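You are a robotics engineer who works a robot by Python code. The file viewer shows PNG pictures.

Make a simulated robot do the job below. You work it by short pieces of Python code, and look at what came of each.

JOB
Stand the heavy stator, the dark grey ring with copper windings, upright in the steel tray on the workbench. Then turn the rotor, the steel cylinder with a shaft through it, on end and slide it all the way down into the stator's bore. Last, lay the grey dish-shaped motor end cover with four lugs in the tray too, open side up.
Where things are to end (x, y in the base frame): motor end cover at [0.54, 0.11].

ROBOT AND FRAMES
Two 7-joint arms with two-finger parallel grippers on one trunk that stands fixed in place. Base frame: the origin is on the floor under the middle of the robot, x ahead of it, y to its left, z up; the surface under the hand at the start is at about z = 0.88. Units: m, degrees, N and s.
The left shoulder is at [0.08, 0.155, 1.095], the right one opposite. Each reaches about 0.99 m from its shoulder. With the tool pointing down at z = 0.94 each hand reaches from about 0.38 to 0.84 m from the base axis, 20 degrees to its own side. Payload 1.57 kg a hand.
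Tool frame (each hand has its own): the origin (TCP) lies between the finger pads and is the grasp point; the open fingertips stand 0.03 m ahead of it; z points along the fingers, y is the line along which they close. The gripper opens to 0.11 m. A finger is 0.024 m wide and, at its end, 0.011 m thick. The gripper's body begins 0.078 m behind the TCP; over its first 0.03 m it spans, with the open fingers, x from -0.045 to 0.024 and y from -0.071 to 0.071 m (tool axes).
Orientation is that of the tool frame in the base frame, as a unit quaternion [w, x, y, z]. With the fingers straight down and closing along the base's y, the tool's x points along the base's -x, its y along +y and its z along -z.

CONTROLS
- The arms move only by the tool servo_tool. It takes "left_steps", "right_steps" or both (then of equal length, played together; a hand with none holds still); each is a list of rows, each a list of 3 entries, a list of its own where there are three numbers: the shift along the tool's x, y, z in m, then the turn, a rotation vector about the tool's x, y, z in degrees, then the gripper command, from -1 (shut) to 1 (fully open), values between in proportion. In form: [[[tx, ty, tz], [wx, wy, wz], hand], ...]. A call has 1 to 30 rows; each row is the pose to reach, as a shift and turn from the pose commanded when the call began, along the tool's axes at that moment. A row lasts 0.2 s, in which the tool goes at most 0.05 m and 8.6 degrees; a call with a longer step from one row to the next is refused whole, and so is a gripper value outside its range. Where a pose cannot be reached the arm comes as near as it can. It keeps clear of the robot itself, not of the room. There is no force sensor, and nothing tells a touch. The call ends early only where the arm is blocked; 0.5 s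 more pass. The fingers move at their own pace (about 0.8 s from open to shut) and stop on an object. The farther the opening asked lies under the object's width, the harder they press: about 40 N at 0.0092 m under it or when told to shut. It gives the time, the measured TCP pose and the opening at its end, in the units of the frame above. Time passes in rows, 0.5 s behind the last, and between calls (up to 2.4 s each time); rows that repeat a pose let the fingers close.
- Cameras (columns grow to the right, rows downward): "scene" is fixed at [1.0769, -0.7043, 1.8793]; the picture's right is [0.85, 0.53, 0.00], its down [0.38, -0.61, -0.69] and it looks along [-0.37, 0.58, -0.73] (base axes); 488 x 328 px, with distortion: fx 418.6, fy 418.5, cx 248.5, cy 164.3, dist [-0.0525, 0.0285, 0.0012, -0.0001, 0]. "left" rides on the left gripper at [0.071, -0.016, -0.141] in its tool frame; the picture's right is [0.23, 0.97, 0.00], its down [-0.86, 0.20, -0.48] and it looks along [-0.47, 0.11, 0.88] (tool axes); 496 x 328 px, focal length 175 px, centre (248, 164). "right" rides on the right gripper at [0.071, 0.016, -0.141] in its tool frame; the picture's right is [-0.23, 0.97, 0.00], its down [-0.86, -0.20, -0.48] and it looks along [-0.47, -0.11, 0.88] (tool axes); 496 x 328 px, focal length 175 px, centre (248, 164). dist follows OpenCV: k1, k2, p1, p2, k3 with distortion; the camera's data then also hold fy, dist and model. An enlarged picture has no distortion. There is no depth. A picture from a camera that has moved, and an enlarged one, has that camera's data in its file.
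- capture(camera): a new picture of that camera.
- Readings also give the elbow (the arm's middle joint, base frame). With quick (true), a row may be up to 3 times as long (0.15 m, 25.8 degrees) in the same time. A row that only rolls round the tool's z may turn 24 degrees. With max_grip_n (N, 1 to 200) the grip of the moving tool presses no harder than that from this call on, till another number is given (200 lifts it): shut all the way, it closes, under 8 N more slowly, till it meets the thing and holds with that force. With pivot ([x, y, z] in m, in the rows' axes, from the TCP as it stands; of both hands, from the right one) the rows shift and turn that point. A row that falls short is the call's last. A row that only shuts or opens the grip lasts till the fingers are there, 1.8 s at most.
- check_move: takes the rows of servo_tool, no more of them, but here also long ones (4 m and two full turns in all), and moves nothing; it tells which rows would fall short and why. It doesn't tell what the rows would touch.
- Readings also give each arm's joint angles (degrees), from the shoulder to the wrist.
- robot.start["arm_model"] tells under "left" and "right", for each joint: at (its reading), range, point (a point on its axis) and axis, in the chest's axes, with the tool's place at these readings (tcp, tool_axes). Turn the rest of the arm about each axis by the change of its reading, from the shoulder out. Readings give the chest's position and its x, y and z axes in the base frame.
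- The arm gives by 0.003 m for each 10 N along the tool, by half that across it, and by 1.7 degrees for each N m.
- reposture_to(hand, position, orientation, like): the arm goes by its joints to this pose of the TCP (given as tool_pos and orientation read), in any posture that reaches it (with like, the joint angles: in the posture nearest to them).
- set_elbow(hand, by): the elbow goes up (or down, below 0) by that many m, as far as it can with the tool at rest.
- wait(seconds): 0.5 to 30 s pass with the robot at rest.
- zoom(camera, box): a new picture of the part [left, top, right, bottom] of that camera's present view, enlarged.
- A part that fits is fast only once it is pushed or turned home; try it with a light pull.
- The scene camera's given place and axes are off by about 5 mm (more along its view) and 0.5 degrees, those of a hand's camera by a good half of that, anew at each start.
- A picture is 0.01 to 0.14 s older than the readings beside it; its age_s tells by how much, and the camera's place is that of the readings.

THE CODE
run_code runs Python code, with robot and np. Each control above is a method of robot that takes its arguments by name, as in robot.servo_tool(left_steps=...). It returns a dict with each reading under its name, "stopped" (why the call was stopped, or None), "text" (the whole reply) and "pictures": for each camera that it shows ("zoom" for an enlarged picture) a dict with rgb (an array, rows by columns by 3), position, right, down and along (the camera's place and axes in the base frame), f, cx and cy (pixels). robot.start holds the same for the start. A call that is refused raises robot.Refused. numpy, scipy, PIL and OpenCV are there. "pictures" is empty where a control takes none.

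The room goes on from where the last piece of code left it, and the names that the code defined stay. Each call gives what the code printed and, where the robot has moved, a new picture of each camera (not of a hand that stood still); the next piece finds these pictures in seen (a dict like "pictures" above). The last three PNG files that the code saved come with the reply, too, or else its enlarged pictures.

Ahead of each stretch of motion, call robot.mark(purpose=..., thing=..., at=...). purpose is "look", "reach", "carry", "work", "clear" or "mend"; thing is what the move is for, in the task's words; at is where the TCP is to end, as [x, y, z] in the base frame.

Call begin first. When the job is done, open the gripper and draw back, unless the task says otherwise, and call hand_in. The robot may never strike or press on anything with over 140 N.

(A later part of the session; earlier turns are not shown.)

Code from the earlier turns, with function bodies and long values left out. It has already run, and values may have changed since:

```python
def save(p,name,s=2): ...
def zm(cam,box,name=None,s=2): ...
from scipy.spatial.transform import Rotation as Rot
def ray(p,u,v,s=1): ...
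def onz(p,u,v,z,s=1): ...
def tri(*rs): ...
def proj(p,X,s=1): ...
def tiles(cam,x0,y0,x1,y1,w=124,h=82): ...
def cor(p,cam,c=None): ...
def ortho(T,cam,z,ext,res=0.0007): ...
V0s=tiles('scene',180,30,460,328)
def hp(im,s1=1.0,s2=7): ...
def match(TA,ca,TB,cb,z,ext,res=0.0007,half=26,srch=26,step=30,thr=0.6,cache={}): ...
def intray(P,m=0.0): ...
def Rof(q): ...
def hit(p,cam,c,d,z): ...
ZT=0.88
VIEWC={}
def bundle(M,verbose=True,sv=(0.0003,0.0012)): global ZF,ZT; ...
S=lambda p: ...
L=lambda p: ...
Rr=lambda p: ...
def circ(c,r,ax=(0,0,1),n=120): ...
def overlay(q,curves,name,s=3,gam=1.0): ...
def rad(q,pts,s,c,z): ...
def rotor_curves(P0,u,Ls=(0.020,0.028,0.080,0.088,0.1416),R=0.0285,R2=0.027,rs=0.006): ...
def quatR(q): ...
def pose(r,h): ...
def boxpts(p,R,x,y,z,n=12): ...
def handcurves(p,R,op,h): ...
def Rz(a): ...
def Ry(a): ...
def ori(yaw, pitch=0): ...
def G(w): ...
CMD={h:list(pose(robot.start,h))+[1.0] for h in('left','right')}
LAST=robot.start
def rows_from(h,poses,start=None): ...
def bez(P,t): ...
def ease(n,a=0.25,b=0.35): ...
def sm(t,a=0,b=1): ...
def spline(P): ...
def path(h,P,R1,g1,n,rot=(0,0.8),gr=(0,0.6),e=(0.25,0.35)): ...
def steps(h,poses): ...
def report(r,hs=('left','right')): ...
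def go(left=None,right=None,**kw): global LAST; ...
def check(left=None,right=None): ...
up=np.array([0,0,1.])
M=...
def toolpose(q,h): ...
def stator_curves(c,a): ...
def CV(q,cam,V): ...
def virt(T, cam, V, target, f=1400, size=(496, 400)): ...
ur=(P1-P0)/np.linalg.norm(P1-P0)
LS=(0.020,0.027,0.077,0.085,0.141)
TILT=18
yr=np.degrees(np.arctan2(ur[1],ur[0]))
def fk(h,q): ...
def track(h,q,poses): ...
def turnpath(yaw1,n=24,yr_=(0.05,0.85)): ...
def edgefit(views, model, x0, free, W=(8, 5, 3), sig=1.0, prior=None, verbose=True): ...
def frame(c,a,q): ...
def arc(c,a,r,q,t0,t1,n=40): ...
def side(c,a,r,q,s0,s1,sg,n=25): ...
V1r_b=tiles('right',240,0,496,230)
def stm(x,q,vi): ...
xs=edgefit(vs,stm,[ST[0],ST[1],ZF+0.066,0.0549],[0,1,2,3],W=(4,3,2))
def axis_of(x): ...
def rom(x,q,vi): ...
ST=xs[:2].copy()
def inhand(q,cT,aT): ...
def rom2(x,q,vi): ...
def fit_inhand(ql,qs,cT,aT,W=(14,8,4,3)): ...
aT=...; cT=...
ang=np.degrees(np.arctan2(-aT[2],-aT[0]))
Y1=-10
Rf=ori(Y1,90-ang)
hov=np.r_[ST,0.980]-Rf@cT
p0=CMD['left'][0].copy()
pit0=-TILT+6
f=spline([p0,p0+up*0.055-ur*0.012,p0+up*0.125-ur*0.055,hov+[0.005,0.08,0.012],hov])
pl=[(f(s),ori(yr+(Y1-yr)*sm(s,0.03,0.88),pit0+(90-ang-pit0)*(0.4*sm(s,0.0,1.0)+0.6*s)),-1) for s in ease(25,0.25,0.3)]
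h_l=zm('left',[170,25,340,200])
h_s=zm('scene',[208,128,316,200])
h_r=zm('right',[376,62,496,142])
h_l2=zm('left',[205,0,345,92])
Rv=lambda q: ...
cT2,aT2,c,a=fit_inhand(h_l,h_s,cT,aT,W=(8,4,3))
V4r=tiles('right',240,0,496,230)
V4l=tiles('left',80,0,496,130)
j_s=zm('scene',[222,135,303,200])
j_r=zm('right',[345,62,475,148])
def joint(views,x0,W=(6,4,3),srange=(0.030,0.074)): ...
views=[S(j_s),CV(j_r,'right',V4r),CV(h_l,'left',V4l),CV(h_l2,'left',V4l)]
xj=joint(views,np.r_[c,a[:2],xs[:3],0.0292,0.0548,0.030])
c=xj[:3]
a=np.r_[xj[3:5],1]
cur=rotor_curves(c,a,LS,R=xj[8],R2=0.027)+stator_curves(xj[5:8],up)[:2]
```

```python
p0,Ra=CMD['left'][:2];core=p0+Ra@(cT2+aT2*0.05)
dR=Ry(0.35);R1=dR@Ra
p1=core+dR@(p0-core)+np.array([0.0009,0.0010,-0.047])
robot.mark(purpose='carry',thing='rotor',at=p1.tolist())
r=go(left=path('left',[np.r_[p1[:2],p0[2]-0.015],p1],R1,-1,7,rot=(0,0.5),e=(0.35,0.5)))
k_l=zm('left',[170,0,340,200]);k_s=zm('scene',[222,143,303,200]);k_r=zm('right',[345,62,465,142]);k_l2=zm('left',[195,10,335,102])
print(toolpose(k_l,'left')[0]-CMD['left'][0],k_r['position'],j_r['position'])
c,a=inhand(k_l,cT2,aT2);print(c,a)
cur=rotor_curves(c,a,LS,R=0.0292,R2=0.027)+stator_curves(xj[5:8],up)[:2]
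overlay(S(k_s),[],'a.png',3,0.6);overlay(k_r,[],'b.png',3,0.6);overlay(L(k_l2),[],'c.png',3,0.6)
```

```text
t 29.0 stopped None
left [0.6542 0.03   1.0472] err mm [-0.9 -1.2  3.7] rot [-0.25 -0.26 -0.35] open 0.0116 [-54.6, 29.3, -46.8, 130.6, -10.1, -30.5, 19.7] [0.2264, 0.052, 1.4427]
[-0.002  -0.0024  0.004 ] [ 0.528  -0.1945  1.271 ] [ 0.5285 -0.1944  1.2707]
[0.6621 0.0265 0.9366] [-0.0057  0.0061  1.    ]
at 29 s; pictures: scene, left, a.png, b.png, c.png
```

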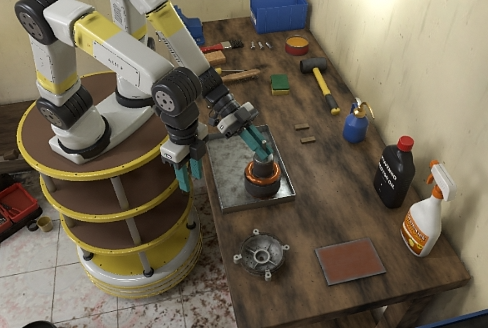

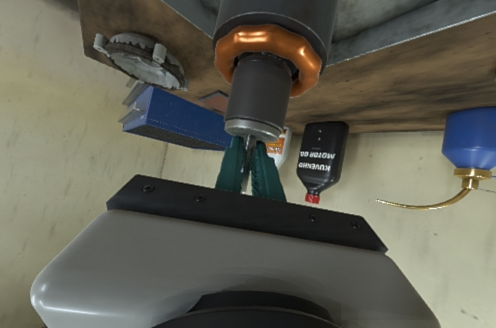

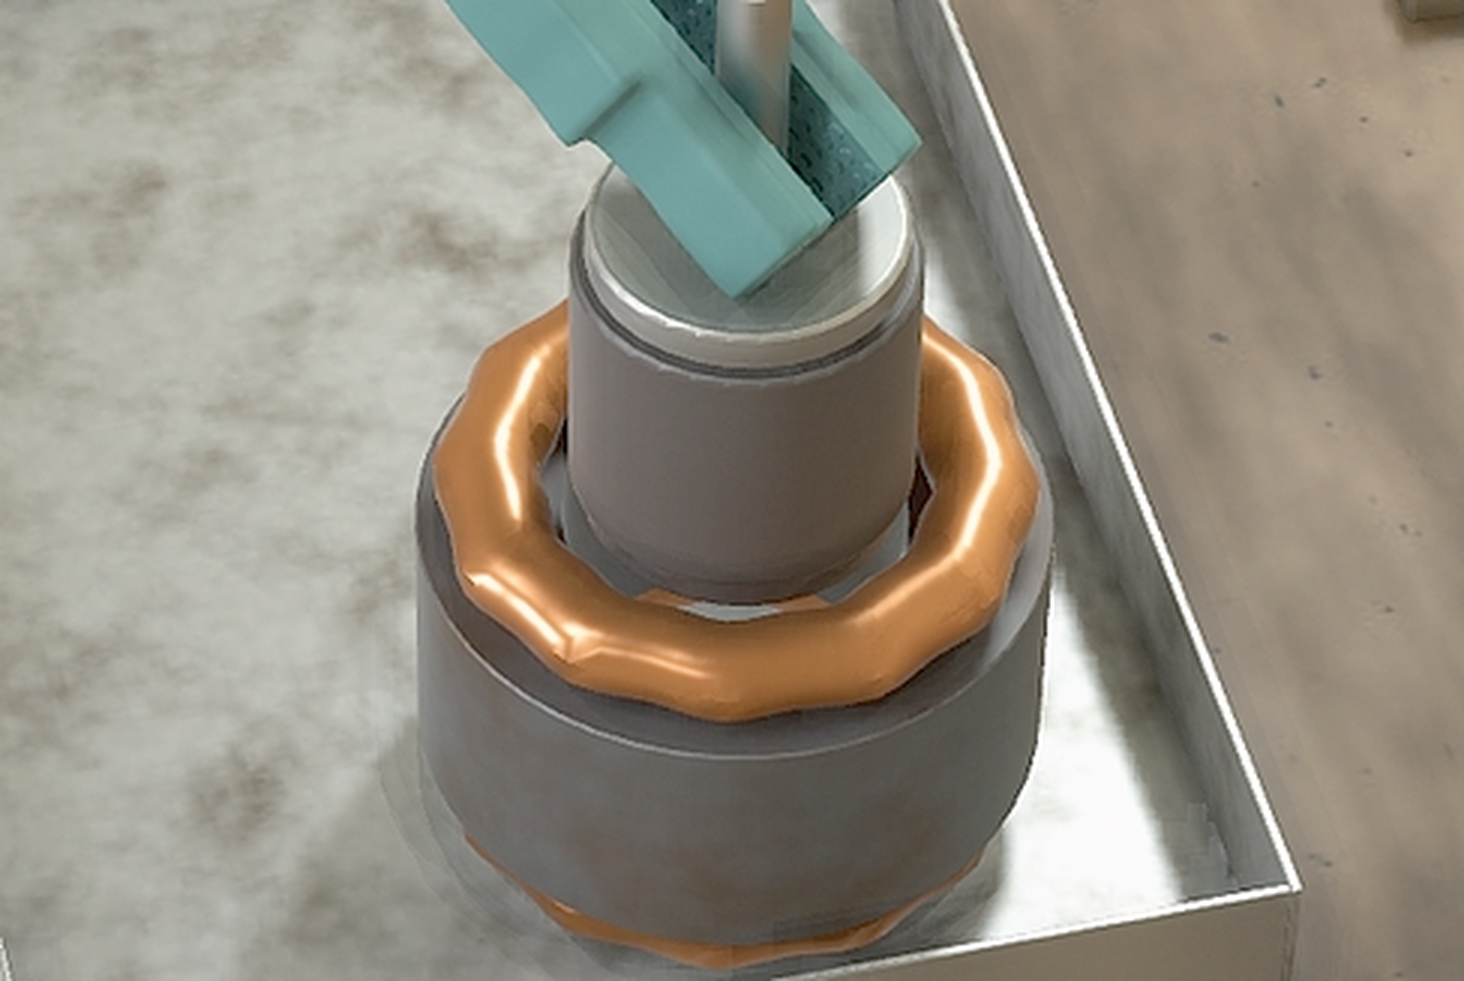

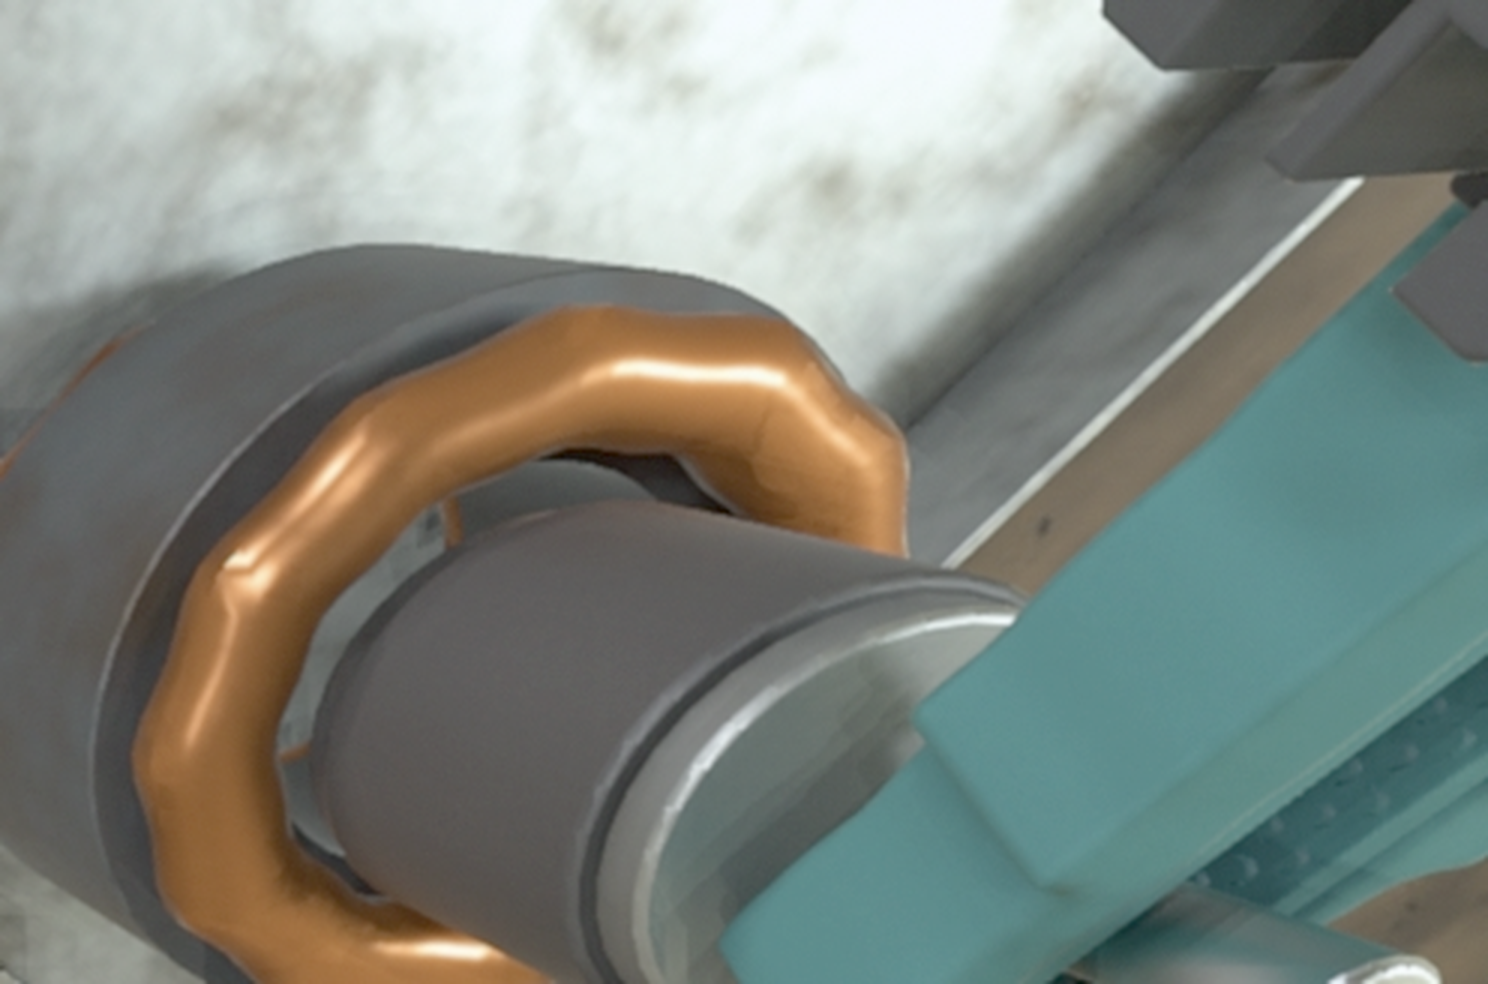

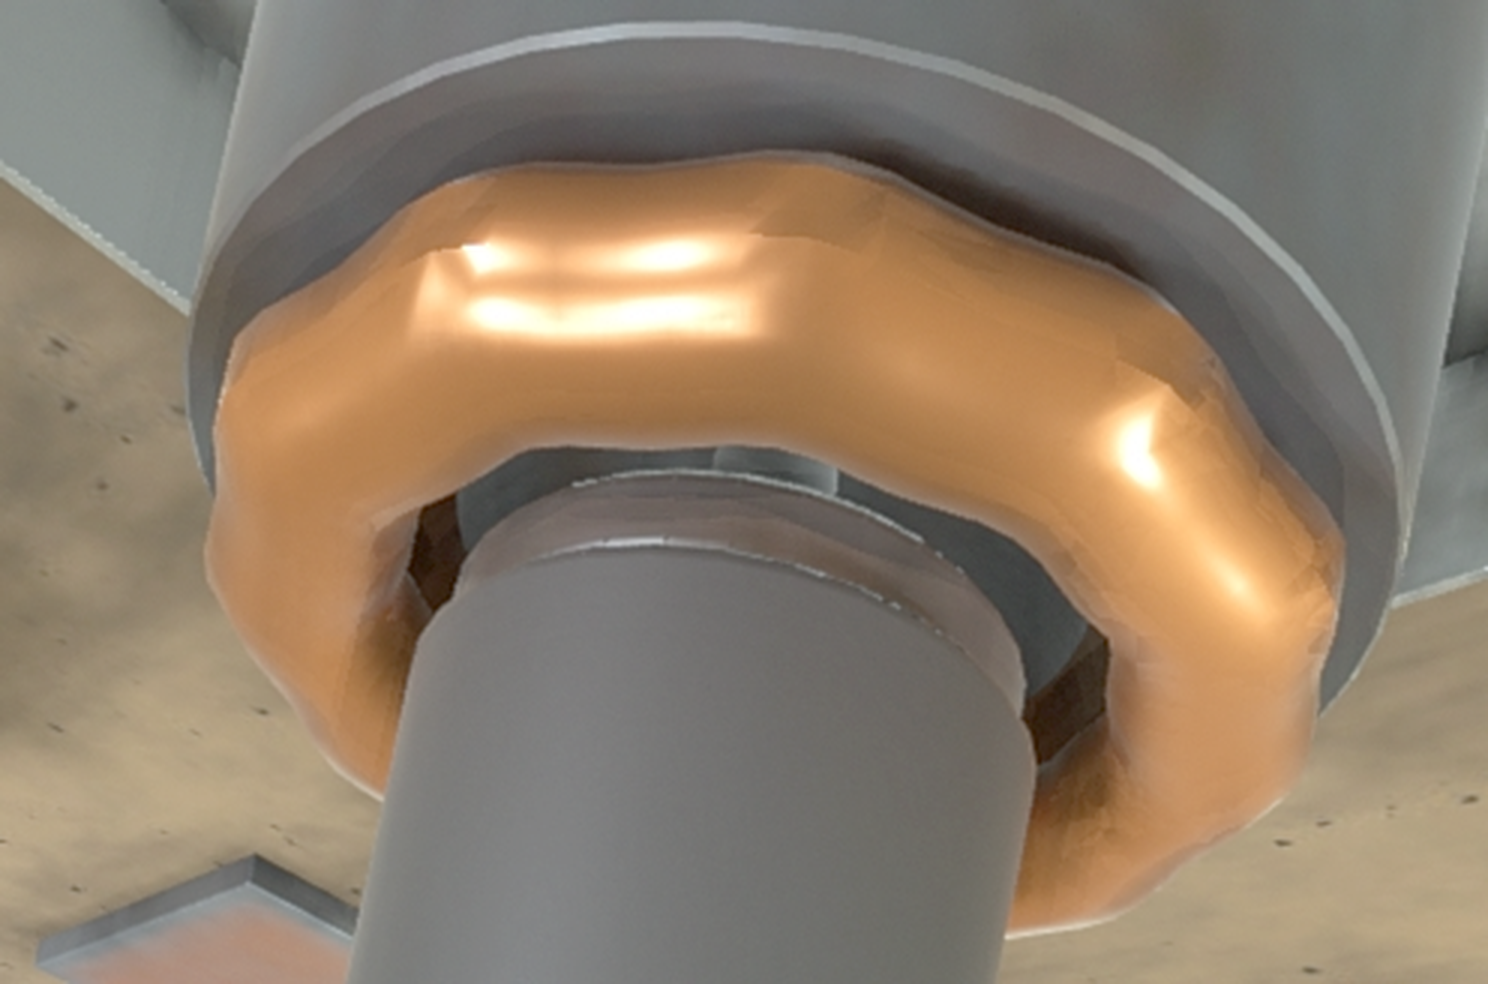

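```python
V5r=tiles('right',240,0,496,230);V5l=tiles('left',40,0,496,130)
print(toolpose(V5l[0],'left')[0]-CMD['left'][0],Rot.from_matrix(toolpose(V5l[0],'left')[1]@CMD['left'][1].T).as_rotvec(degrees=True))
for V,c_ in((V5r,'right'),(V5l,'left')):
    m=match(V0s,'scene',V,c_,ZT,[0.35,1.05,-0.3,0.6],srch=14,step=22);print(len(m['Pa']),np.median(m['Pb']-m['Pa'],0));M.append(m)
bundle(M,sv=(0.0007,0.0015))
print([(VIEWC[id(V[0])][:3]*1000).round(2).tolist()+np.degrees(VIEWC[id(V[0])][3:]).round(2).tolist() for V in(V5r,V5l)])
k_l=zm('left',[170,0,340,200]);k_s=zm('scene',[222,143,303,200]);k_r=zm('right',[345,62,465,142]);k_l2=zm('left',[195,10,335,102])
views=[S(k_s),CV(k_r,'right',V5r),CV(k_l2,'left',V5l),CV(k_l,'left',V5l)]
def md(x,q,vi):
    c=np.array([x[0],x[1],x[2]]);a=np.array([x[3],x[4],1]);a/=np.linalg.norm(a);sc=np.array([x[5],x[6],x[7]])
    out=[side(c,a,x[8],q,0.031,0.074,1),side(c,a,x[8],q,0.031,0.074,-1)]
    if vi<3: out+=[side(sc,up,x[9],q,-0.047,-0.003,1),side(sc,up,x[9],q,-0.047,-0.003,-1),arc(sc,up,x[9],q,-50,50)]
    if vi==2: out+=[arc(c+a*0.020,a,0.0268,q,-55,55)]
    return out
c,a=inhand(k_l,cT2,aT2)
xk=edgefit(views,md,np.r_[c,a[:2],xj[5:10]],list(range(10)),W=(8,5,3,2),sig=1.5);print(xk,'tip-bore mm',(xk[:2]-xk[5:7])*1000,'core',(xk[:2]+xk[3:5]*0.04-xk[5:7])*1000,'tilt',np.degrees(xk[3:5]))
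c=xk[:3];a=np.r_[xk[3:5],1];cur=rotor_curves(c,a,LS,R=xk[8],R2=0.027)+stator_curves(xk[5:8],up)[:2]
for v,n in zip(views,'abc'):overlay(v,cur,n+'.png',3,0.7)
```

```text
[-0.002  -0.0024  0.004 ] [-0.2981 -0.3807 -0.1165]
227 [ 0.0002 -0.0011  0.    ]
170 [ 0.0008 -0.      0.    ]
scene [-3.8569  0.7111 16.6872] [-0.2618 -0.0697  0.1644] sd [1.1 1.1 2.1] [0.01 0.04 0.04]
left [-0.4655 -0.5632 -4.1423] [ 0.137   0.2718 -0.1195] sd [0.9 0.8 0.6] [0.04 0.05 0.05]
right [ 0.8715 -1.2469  1.4572] [-0.25   -0.2051  0.3504] sd [1.1 0.7 0.9] [0.04 0.05 0.06]
ZT 0.8790077908823994 ZF 0.8810020059994855 [0.0007 0.0007]
median err mm [(388, 0.17), (195, 0.18), (183, 0.13), (89, 0.21), (43, 0.25), (132, 0.15), (78, 0.19), (73, 0.24), (89, 0.12), (131, 0.13), (222, 0.16), (206, 0.2), (222, 0.13), (170, 0.21)]
[[0.15, 0.07, -0.33, 0.04, 0.04, -0.01], [0.35, -0.41, 0.52, 0.0, 0.01, 0.04]]
[(0, 0, 25, 0.12, 0.13), (0, 1, 25, -0.02, 0.03), (0, 2, 24, -0.12, 0.12), (0, 3, 25, -0.13, 0.13), (0, 4, 40, -0.1, 0.1), (1, 0, 18, 0.02, 0.34), (1, 1, 25, -0.21, 0.21), (1, 2, 25, 0.29, 0.29), (1, 3, 25, 0.14, 0.14), (1, 4, 40, -0.19, 0.2), (2, 0, 16, -0.05, 0.12), (2, 1, 9, -0.02, 0.09), (2, 2, 14, 0.18, 0.32), (2, 3, 19, -0.16, 0.16), (2, 4, 40, 0.21, 0.22), (2, 5, 40, -0.05, 0.12), (3, 0, 25, -0.41, 0.61), (3, 1, 25, 0.31, 0.31)]
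[ 0.663   0.0276  0.9351 -0.003  -0.0103  0.6611  0.029   0.9475  0.0295  0.0549] tip-bore mm [ 1.9261 -1.3984] core [ 1.8069 -1.812 ] tilt [-0.1706 -0.5924]
at 29 s; pictures: a.png, b.png, c.png
```

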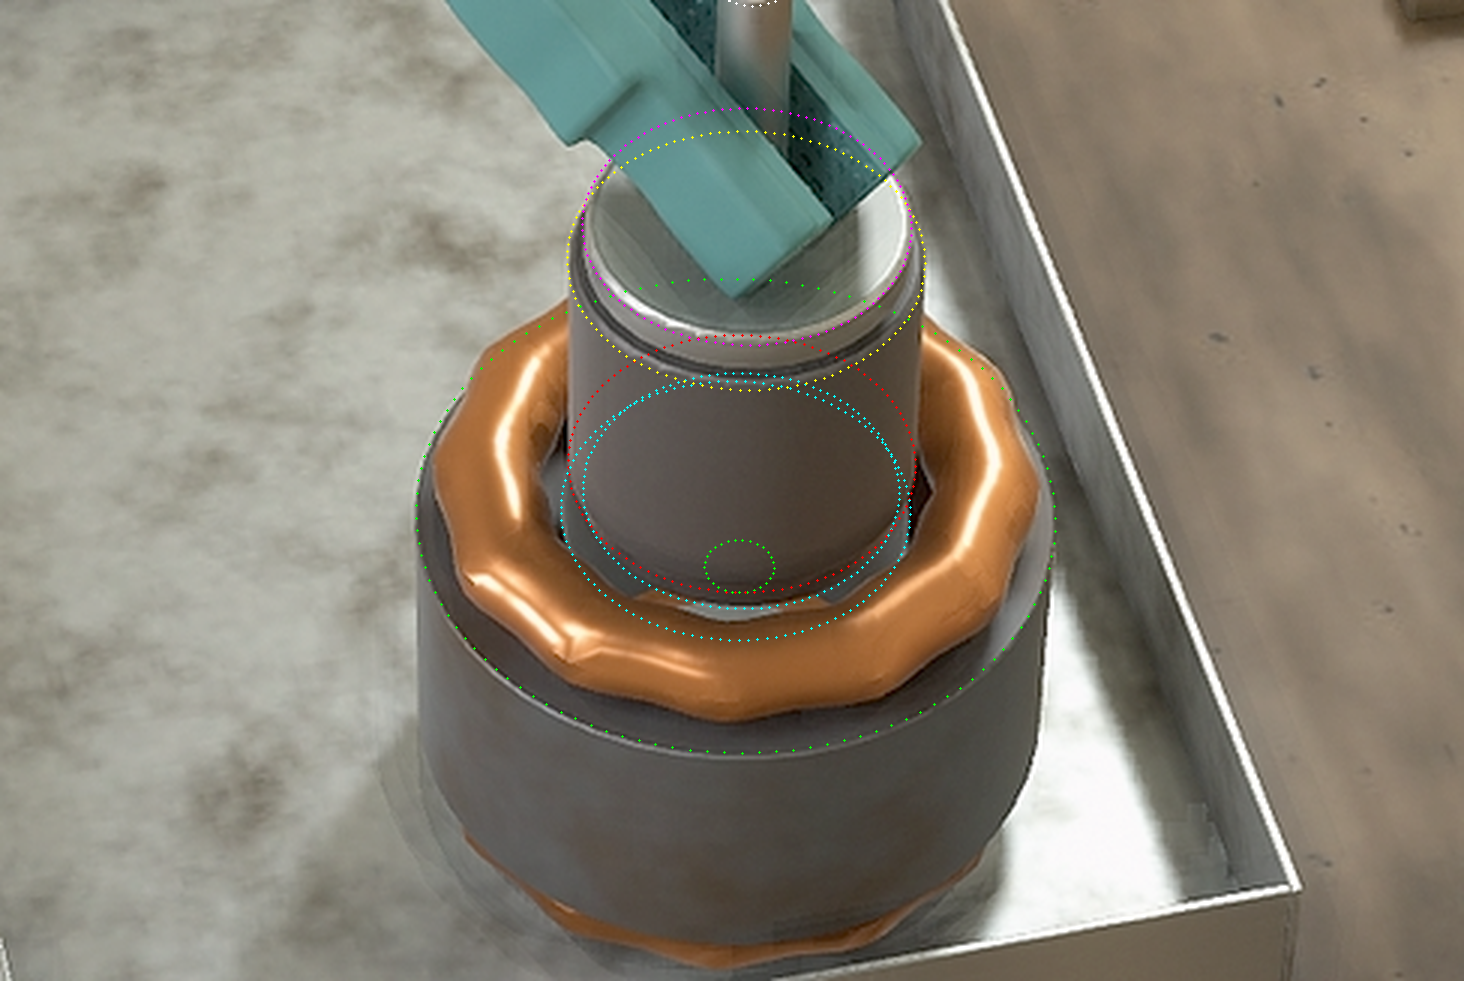

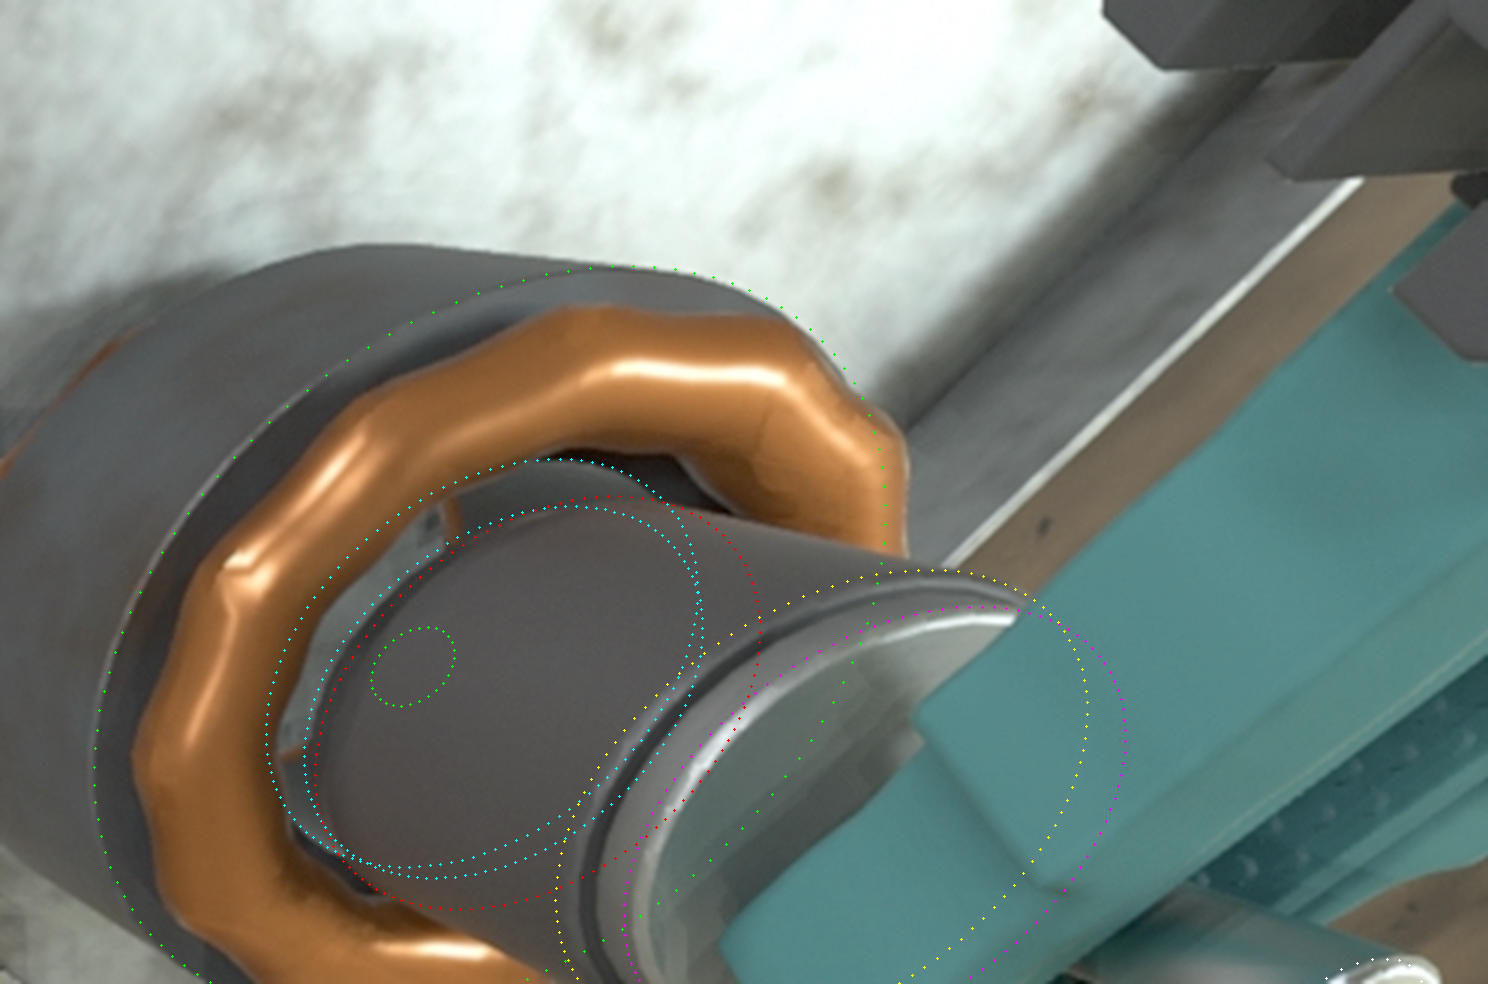

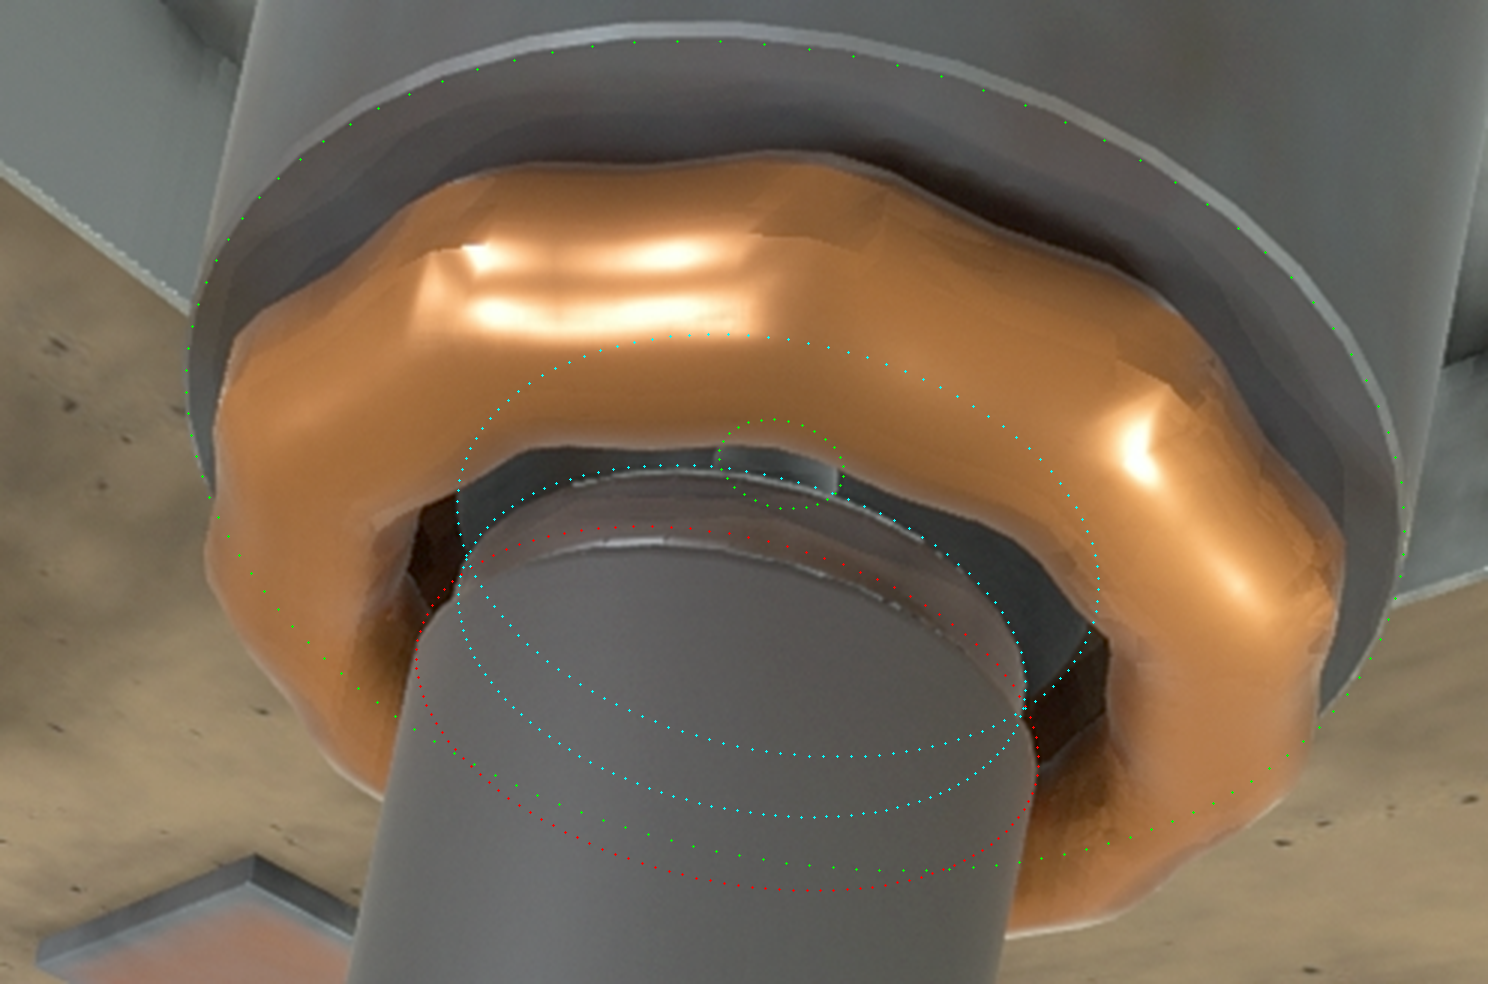

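```python
m_l=zm('left',[205,55,315,145]);q=CV(m_l,'left',V5l)
def md2(x,q,vi):
    c=np.array([x[0],x[1],x[2]]);a=np.array([x[3],x[4],1]);a/=np.linalg.norm(a)
    return [side(c,a,x[8],q,0.031,0.074,1,40),side(c,a,x[8],q,0.031,0.074,-1,40)]
xm=edgefit([q],md2,xk,[1,4,8],W=(6,3,2),sig=1.5);print(xm,np.degrees(xm[4]),(xm[:2]+xm[3:5]*0.03-xk[5:7])*1000)
c=xm[:3];a=np.r_[xm[3:5],1]
overlay(q,md2(xm,q,0)+rotor_curves(c,a,LS,R=xm[8],R2=0.0265)[3:5],'a.png',3,0.6)
m_s=zm('scene',[240,140,286,185]);xn=edgefit([S(m_s)],md2,xm,[0,3,8],W=(6,3,2),sig=1.5);print(xn,np.degrees(xn[3]),(xn[:2]+xn[3:5]*0.03-xk[5:7])*1000)
overlay(S(m_s),md2(xn,S(m_s),0)+rotor_curves(xn[:3],np.r_[xn[3:5],1],LS,R=xn[8],R2=0.0265)[3:],'b.png',3,0.6)
```

```text
[(0, 0, 40, 0.05, 0.2), (0, 1, 40, -0.01, 0.06)]
[ 0.663   0.0273  0.9351 -0.003  -0.0018  0.6611  0.029   0.9475  0.0295  0.0549] -0.10284649026787247 [ 1.8367 -1.7368]
[(0, 0, 40, -0.0, 0.09), (0, 1, 40, -0.01, 0.02)]
[ 0.6632  0.0273  0.9351 -0.0053 -0.0018  0.6611  0.029   0.9475  0.0295  0.0549] -0.30279826872096344 [ 1.9165 -1.7368]
at 29 s; pictures: a.png, b.png
```

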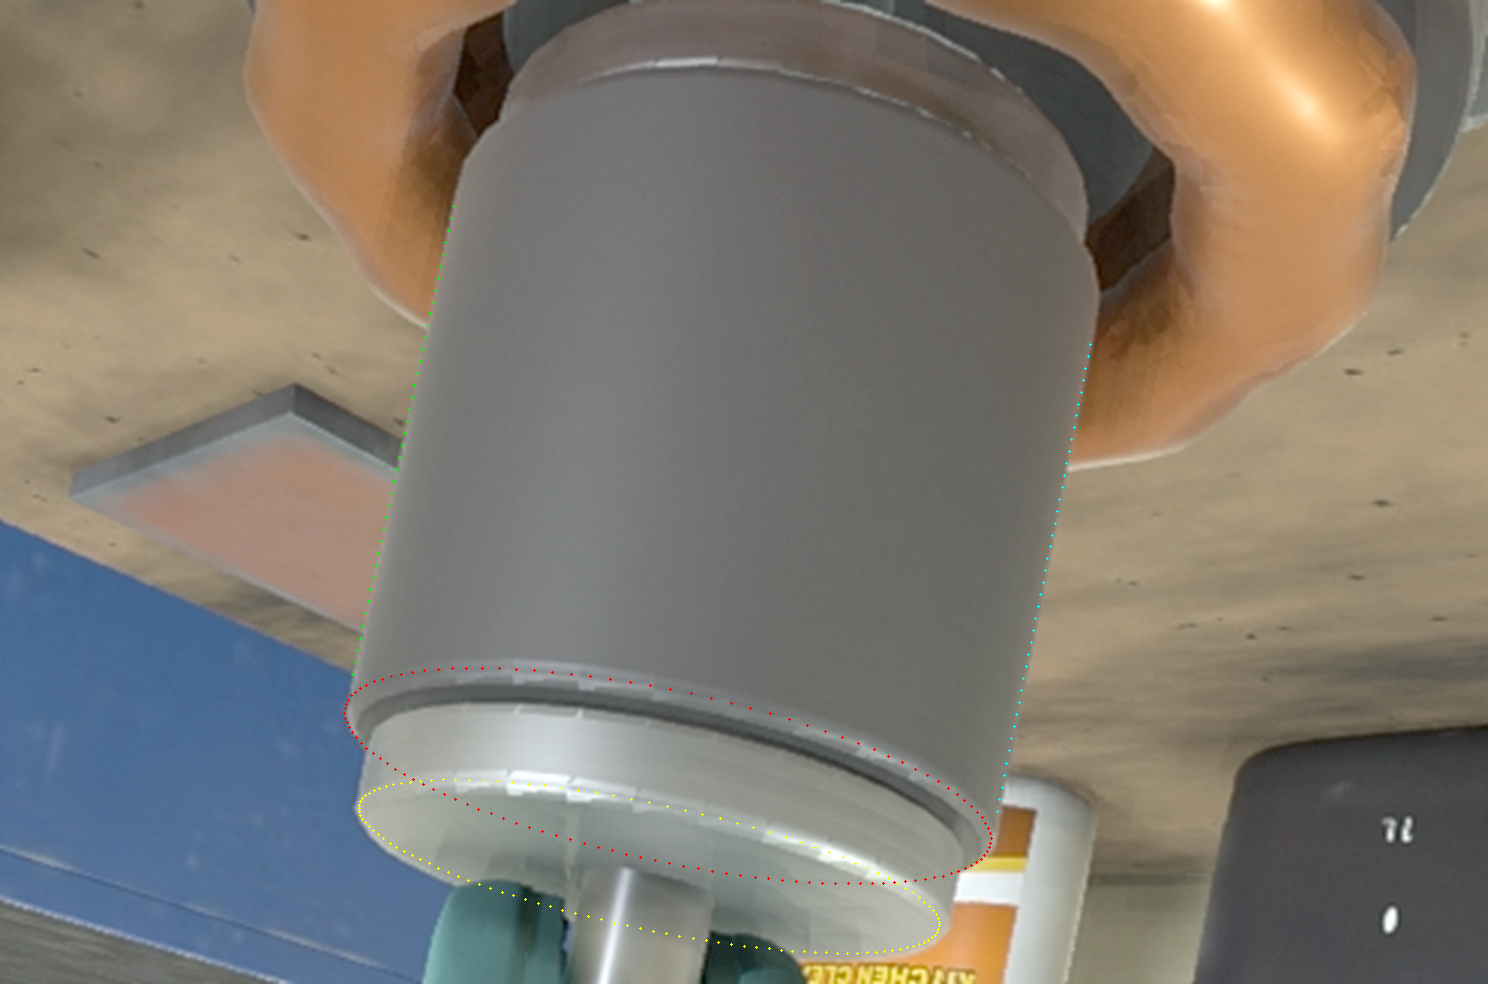

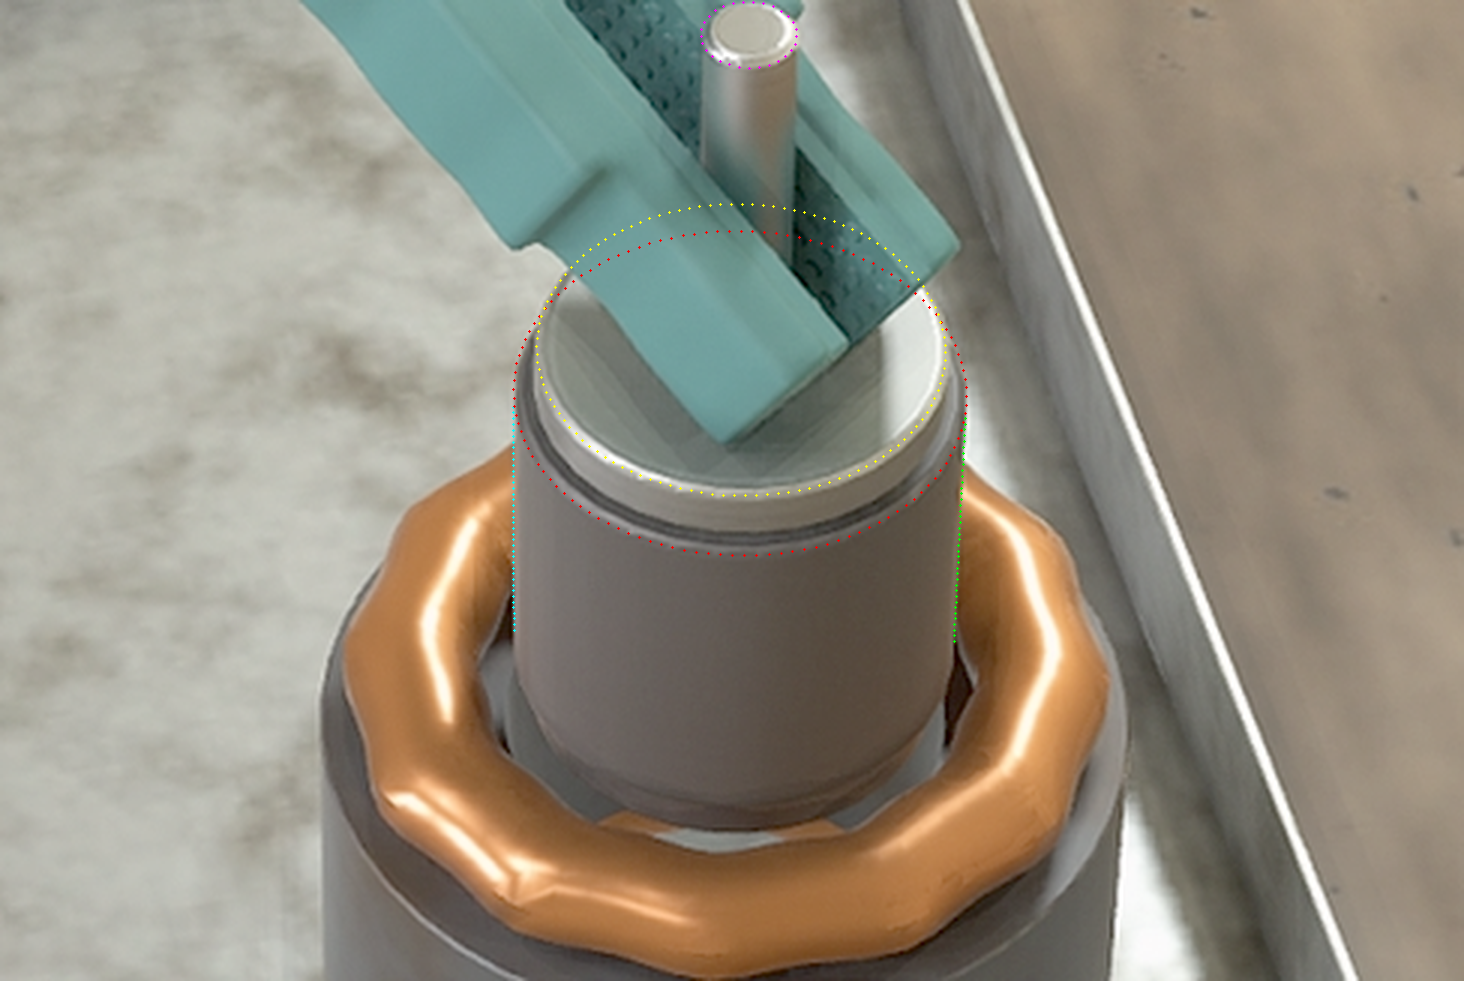

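```python
p0,Ra=CMD['left'][:2]
p1=p0+np.array([-0.00185,0.00175,-0.011])
robot.mark(purpose='work',thing='rotor',at=p1.tolist())
r=go(left=path('left',[np.r_[p1[:2],p0[2]-0.006],p1],Ra,-1,4,e=(0.4,0.5)))
def measure(x0,smin):
    Vr=tiles('right',240,0,496,230);Vl=tiles('left',40,0,496,130);KEEP.append((Vr,Vl))
    print('tool',(toolpose(Vl[0],'left')[0]-CMD['left'][0])*1000,Rot.from_matrix(toolpose(Vl[0],'left')[1]@CMD['left'][1].T).as_rotvec(degrees=True))
    for V,c_ in((Vr,'right'),(Vl,'left')):
        M.append(match(V0s,'scene',V,c_,ZT,[0.35,1.05,-0.3,0.6],srch=14,step=26))
    bundle(M,verbose=False,sv=(0.0007,0.0015))
    vs=[S(zm('scene',[222,143,303,200])),CV(zm('right',[345,62,465,142]),'right',Vr),CV(zm('left',[190,20,345,122]),'left',Vl),CV(zm('left',[205,55,315,145]),'left',Vl)]
    def md(x,q,vi):
        c=np.array([x[0],x[1],x[2]]);a=np.array([x[3],x[4],1]);a/=np.linalg.norm(a);sc=np.array([x[5],x[6],x[7]])
        out=[side(c,a,x[8],q,smin,0.074,1),side(c,a,x[8],q,smin,0.074,-1)] if vi!=2 else []
        if vi<3: out+=[side(sc,up,x[9],q,-0.047,-0.003,1),side(sc,up,x[9],q,-0.047,-0.003,-1),arc(sc,up,x[9],q,-50,50)]
        if vi==3: out+=[arc(c+a*0.077,a,0.0268,q,-55,55)]
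        return out
    x=edgefit(vs,md,x0,[0,1,2,3,4,5,6,7,8,9],W=(8,5,3,2),sig=1.5,prior=lambda x:(x[3:5]-[-0.004,-0.001])/0.002)
    print(x,'core-bore mm',(x[:2]+x[3:5]*0.04-x[5:7])*1000,'tilt',np.degrees(x[3:5]))
    cur=rotor_curves(x[:3],np.r_[x[3:5],1],LS,R=x[8],R2=0.0268)[2:]+stator_curves(x[5:8],up)[:1]
    for v,n in zip(vs,'abc'):overlay(v,cur,n+'.png',3,0.7)
    return x
KEEP=[]
x0=xn.copy();x0[:3]+=p1-p0
x6=measure(x0,0.033)
```

```text
t 30.1 stopped None
left [0.6523 0.0324 1.0463] err mm [-0.9 -0.5 13.8] rot [-1.83 -1.72 -0.12] open 0.0116 [-52.8, 29.6, -45.7, 131.6, -10.6, -34.1, 20.7] [0.2351, 0.0519, 1.4434]
tool [-0.9632 -1.4479 13.7966] [-1.8467 -1.7615 -0.1652]
[(0, 0, 0, None, None), (0, 1, 0, None, None), (0, 2, 25, -0.15, 0.15), (0, 3, 25, -0.17, 0.17), (0, 4, 40, -0.0, 0.15), (1, 0, 0, None, None), (1, 1, 0, None, None), (1, 2, 25, 0.14, 0.14), (1, 3, 25, 0.1, 0.1), (1, 4, 40, -0.08, 0.08), (2, 0, 9, -0.16, 0.16), (2, 1, 23, -0.12, 0.12), (2, 2, 23, 0.21, 0.21), (3, 0, 0, None, None), (3, 1, 0, None, None), (3, 2, 0, None, None)]
[ 0.6545 -5.3656 -3.4696 -0.004  -0.001   0.661   0.029   0.9482  0.0295  0.0549] core-bore mm [   -6.7285 -5394.5842] tilt [-0.2292 -0.0573]
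at 30 s; pictures: scene, a.png, b.png, c.png
```

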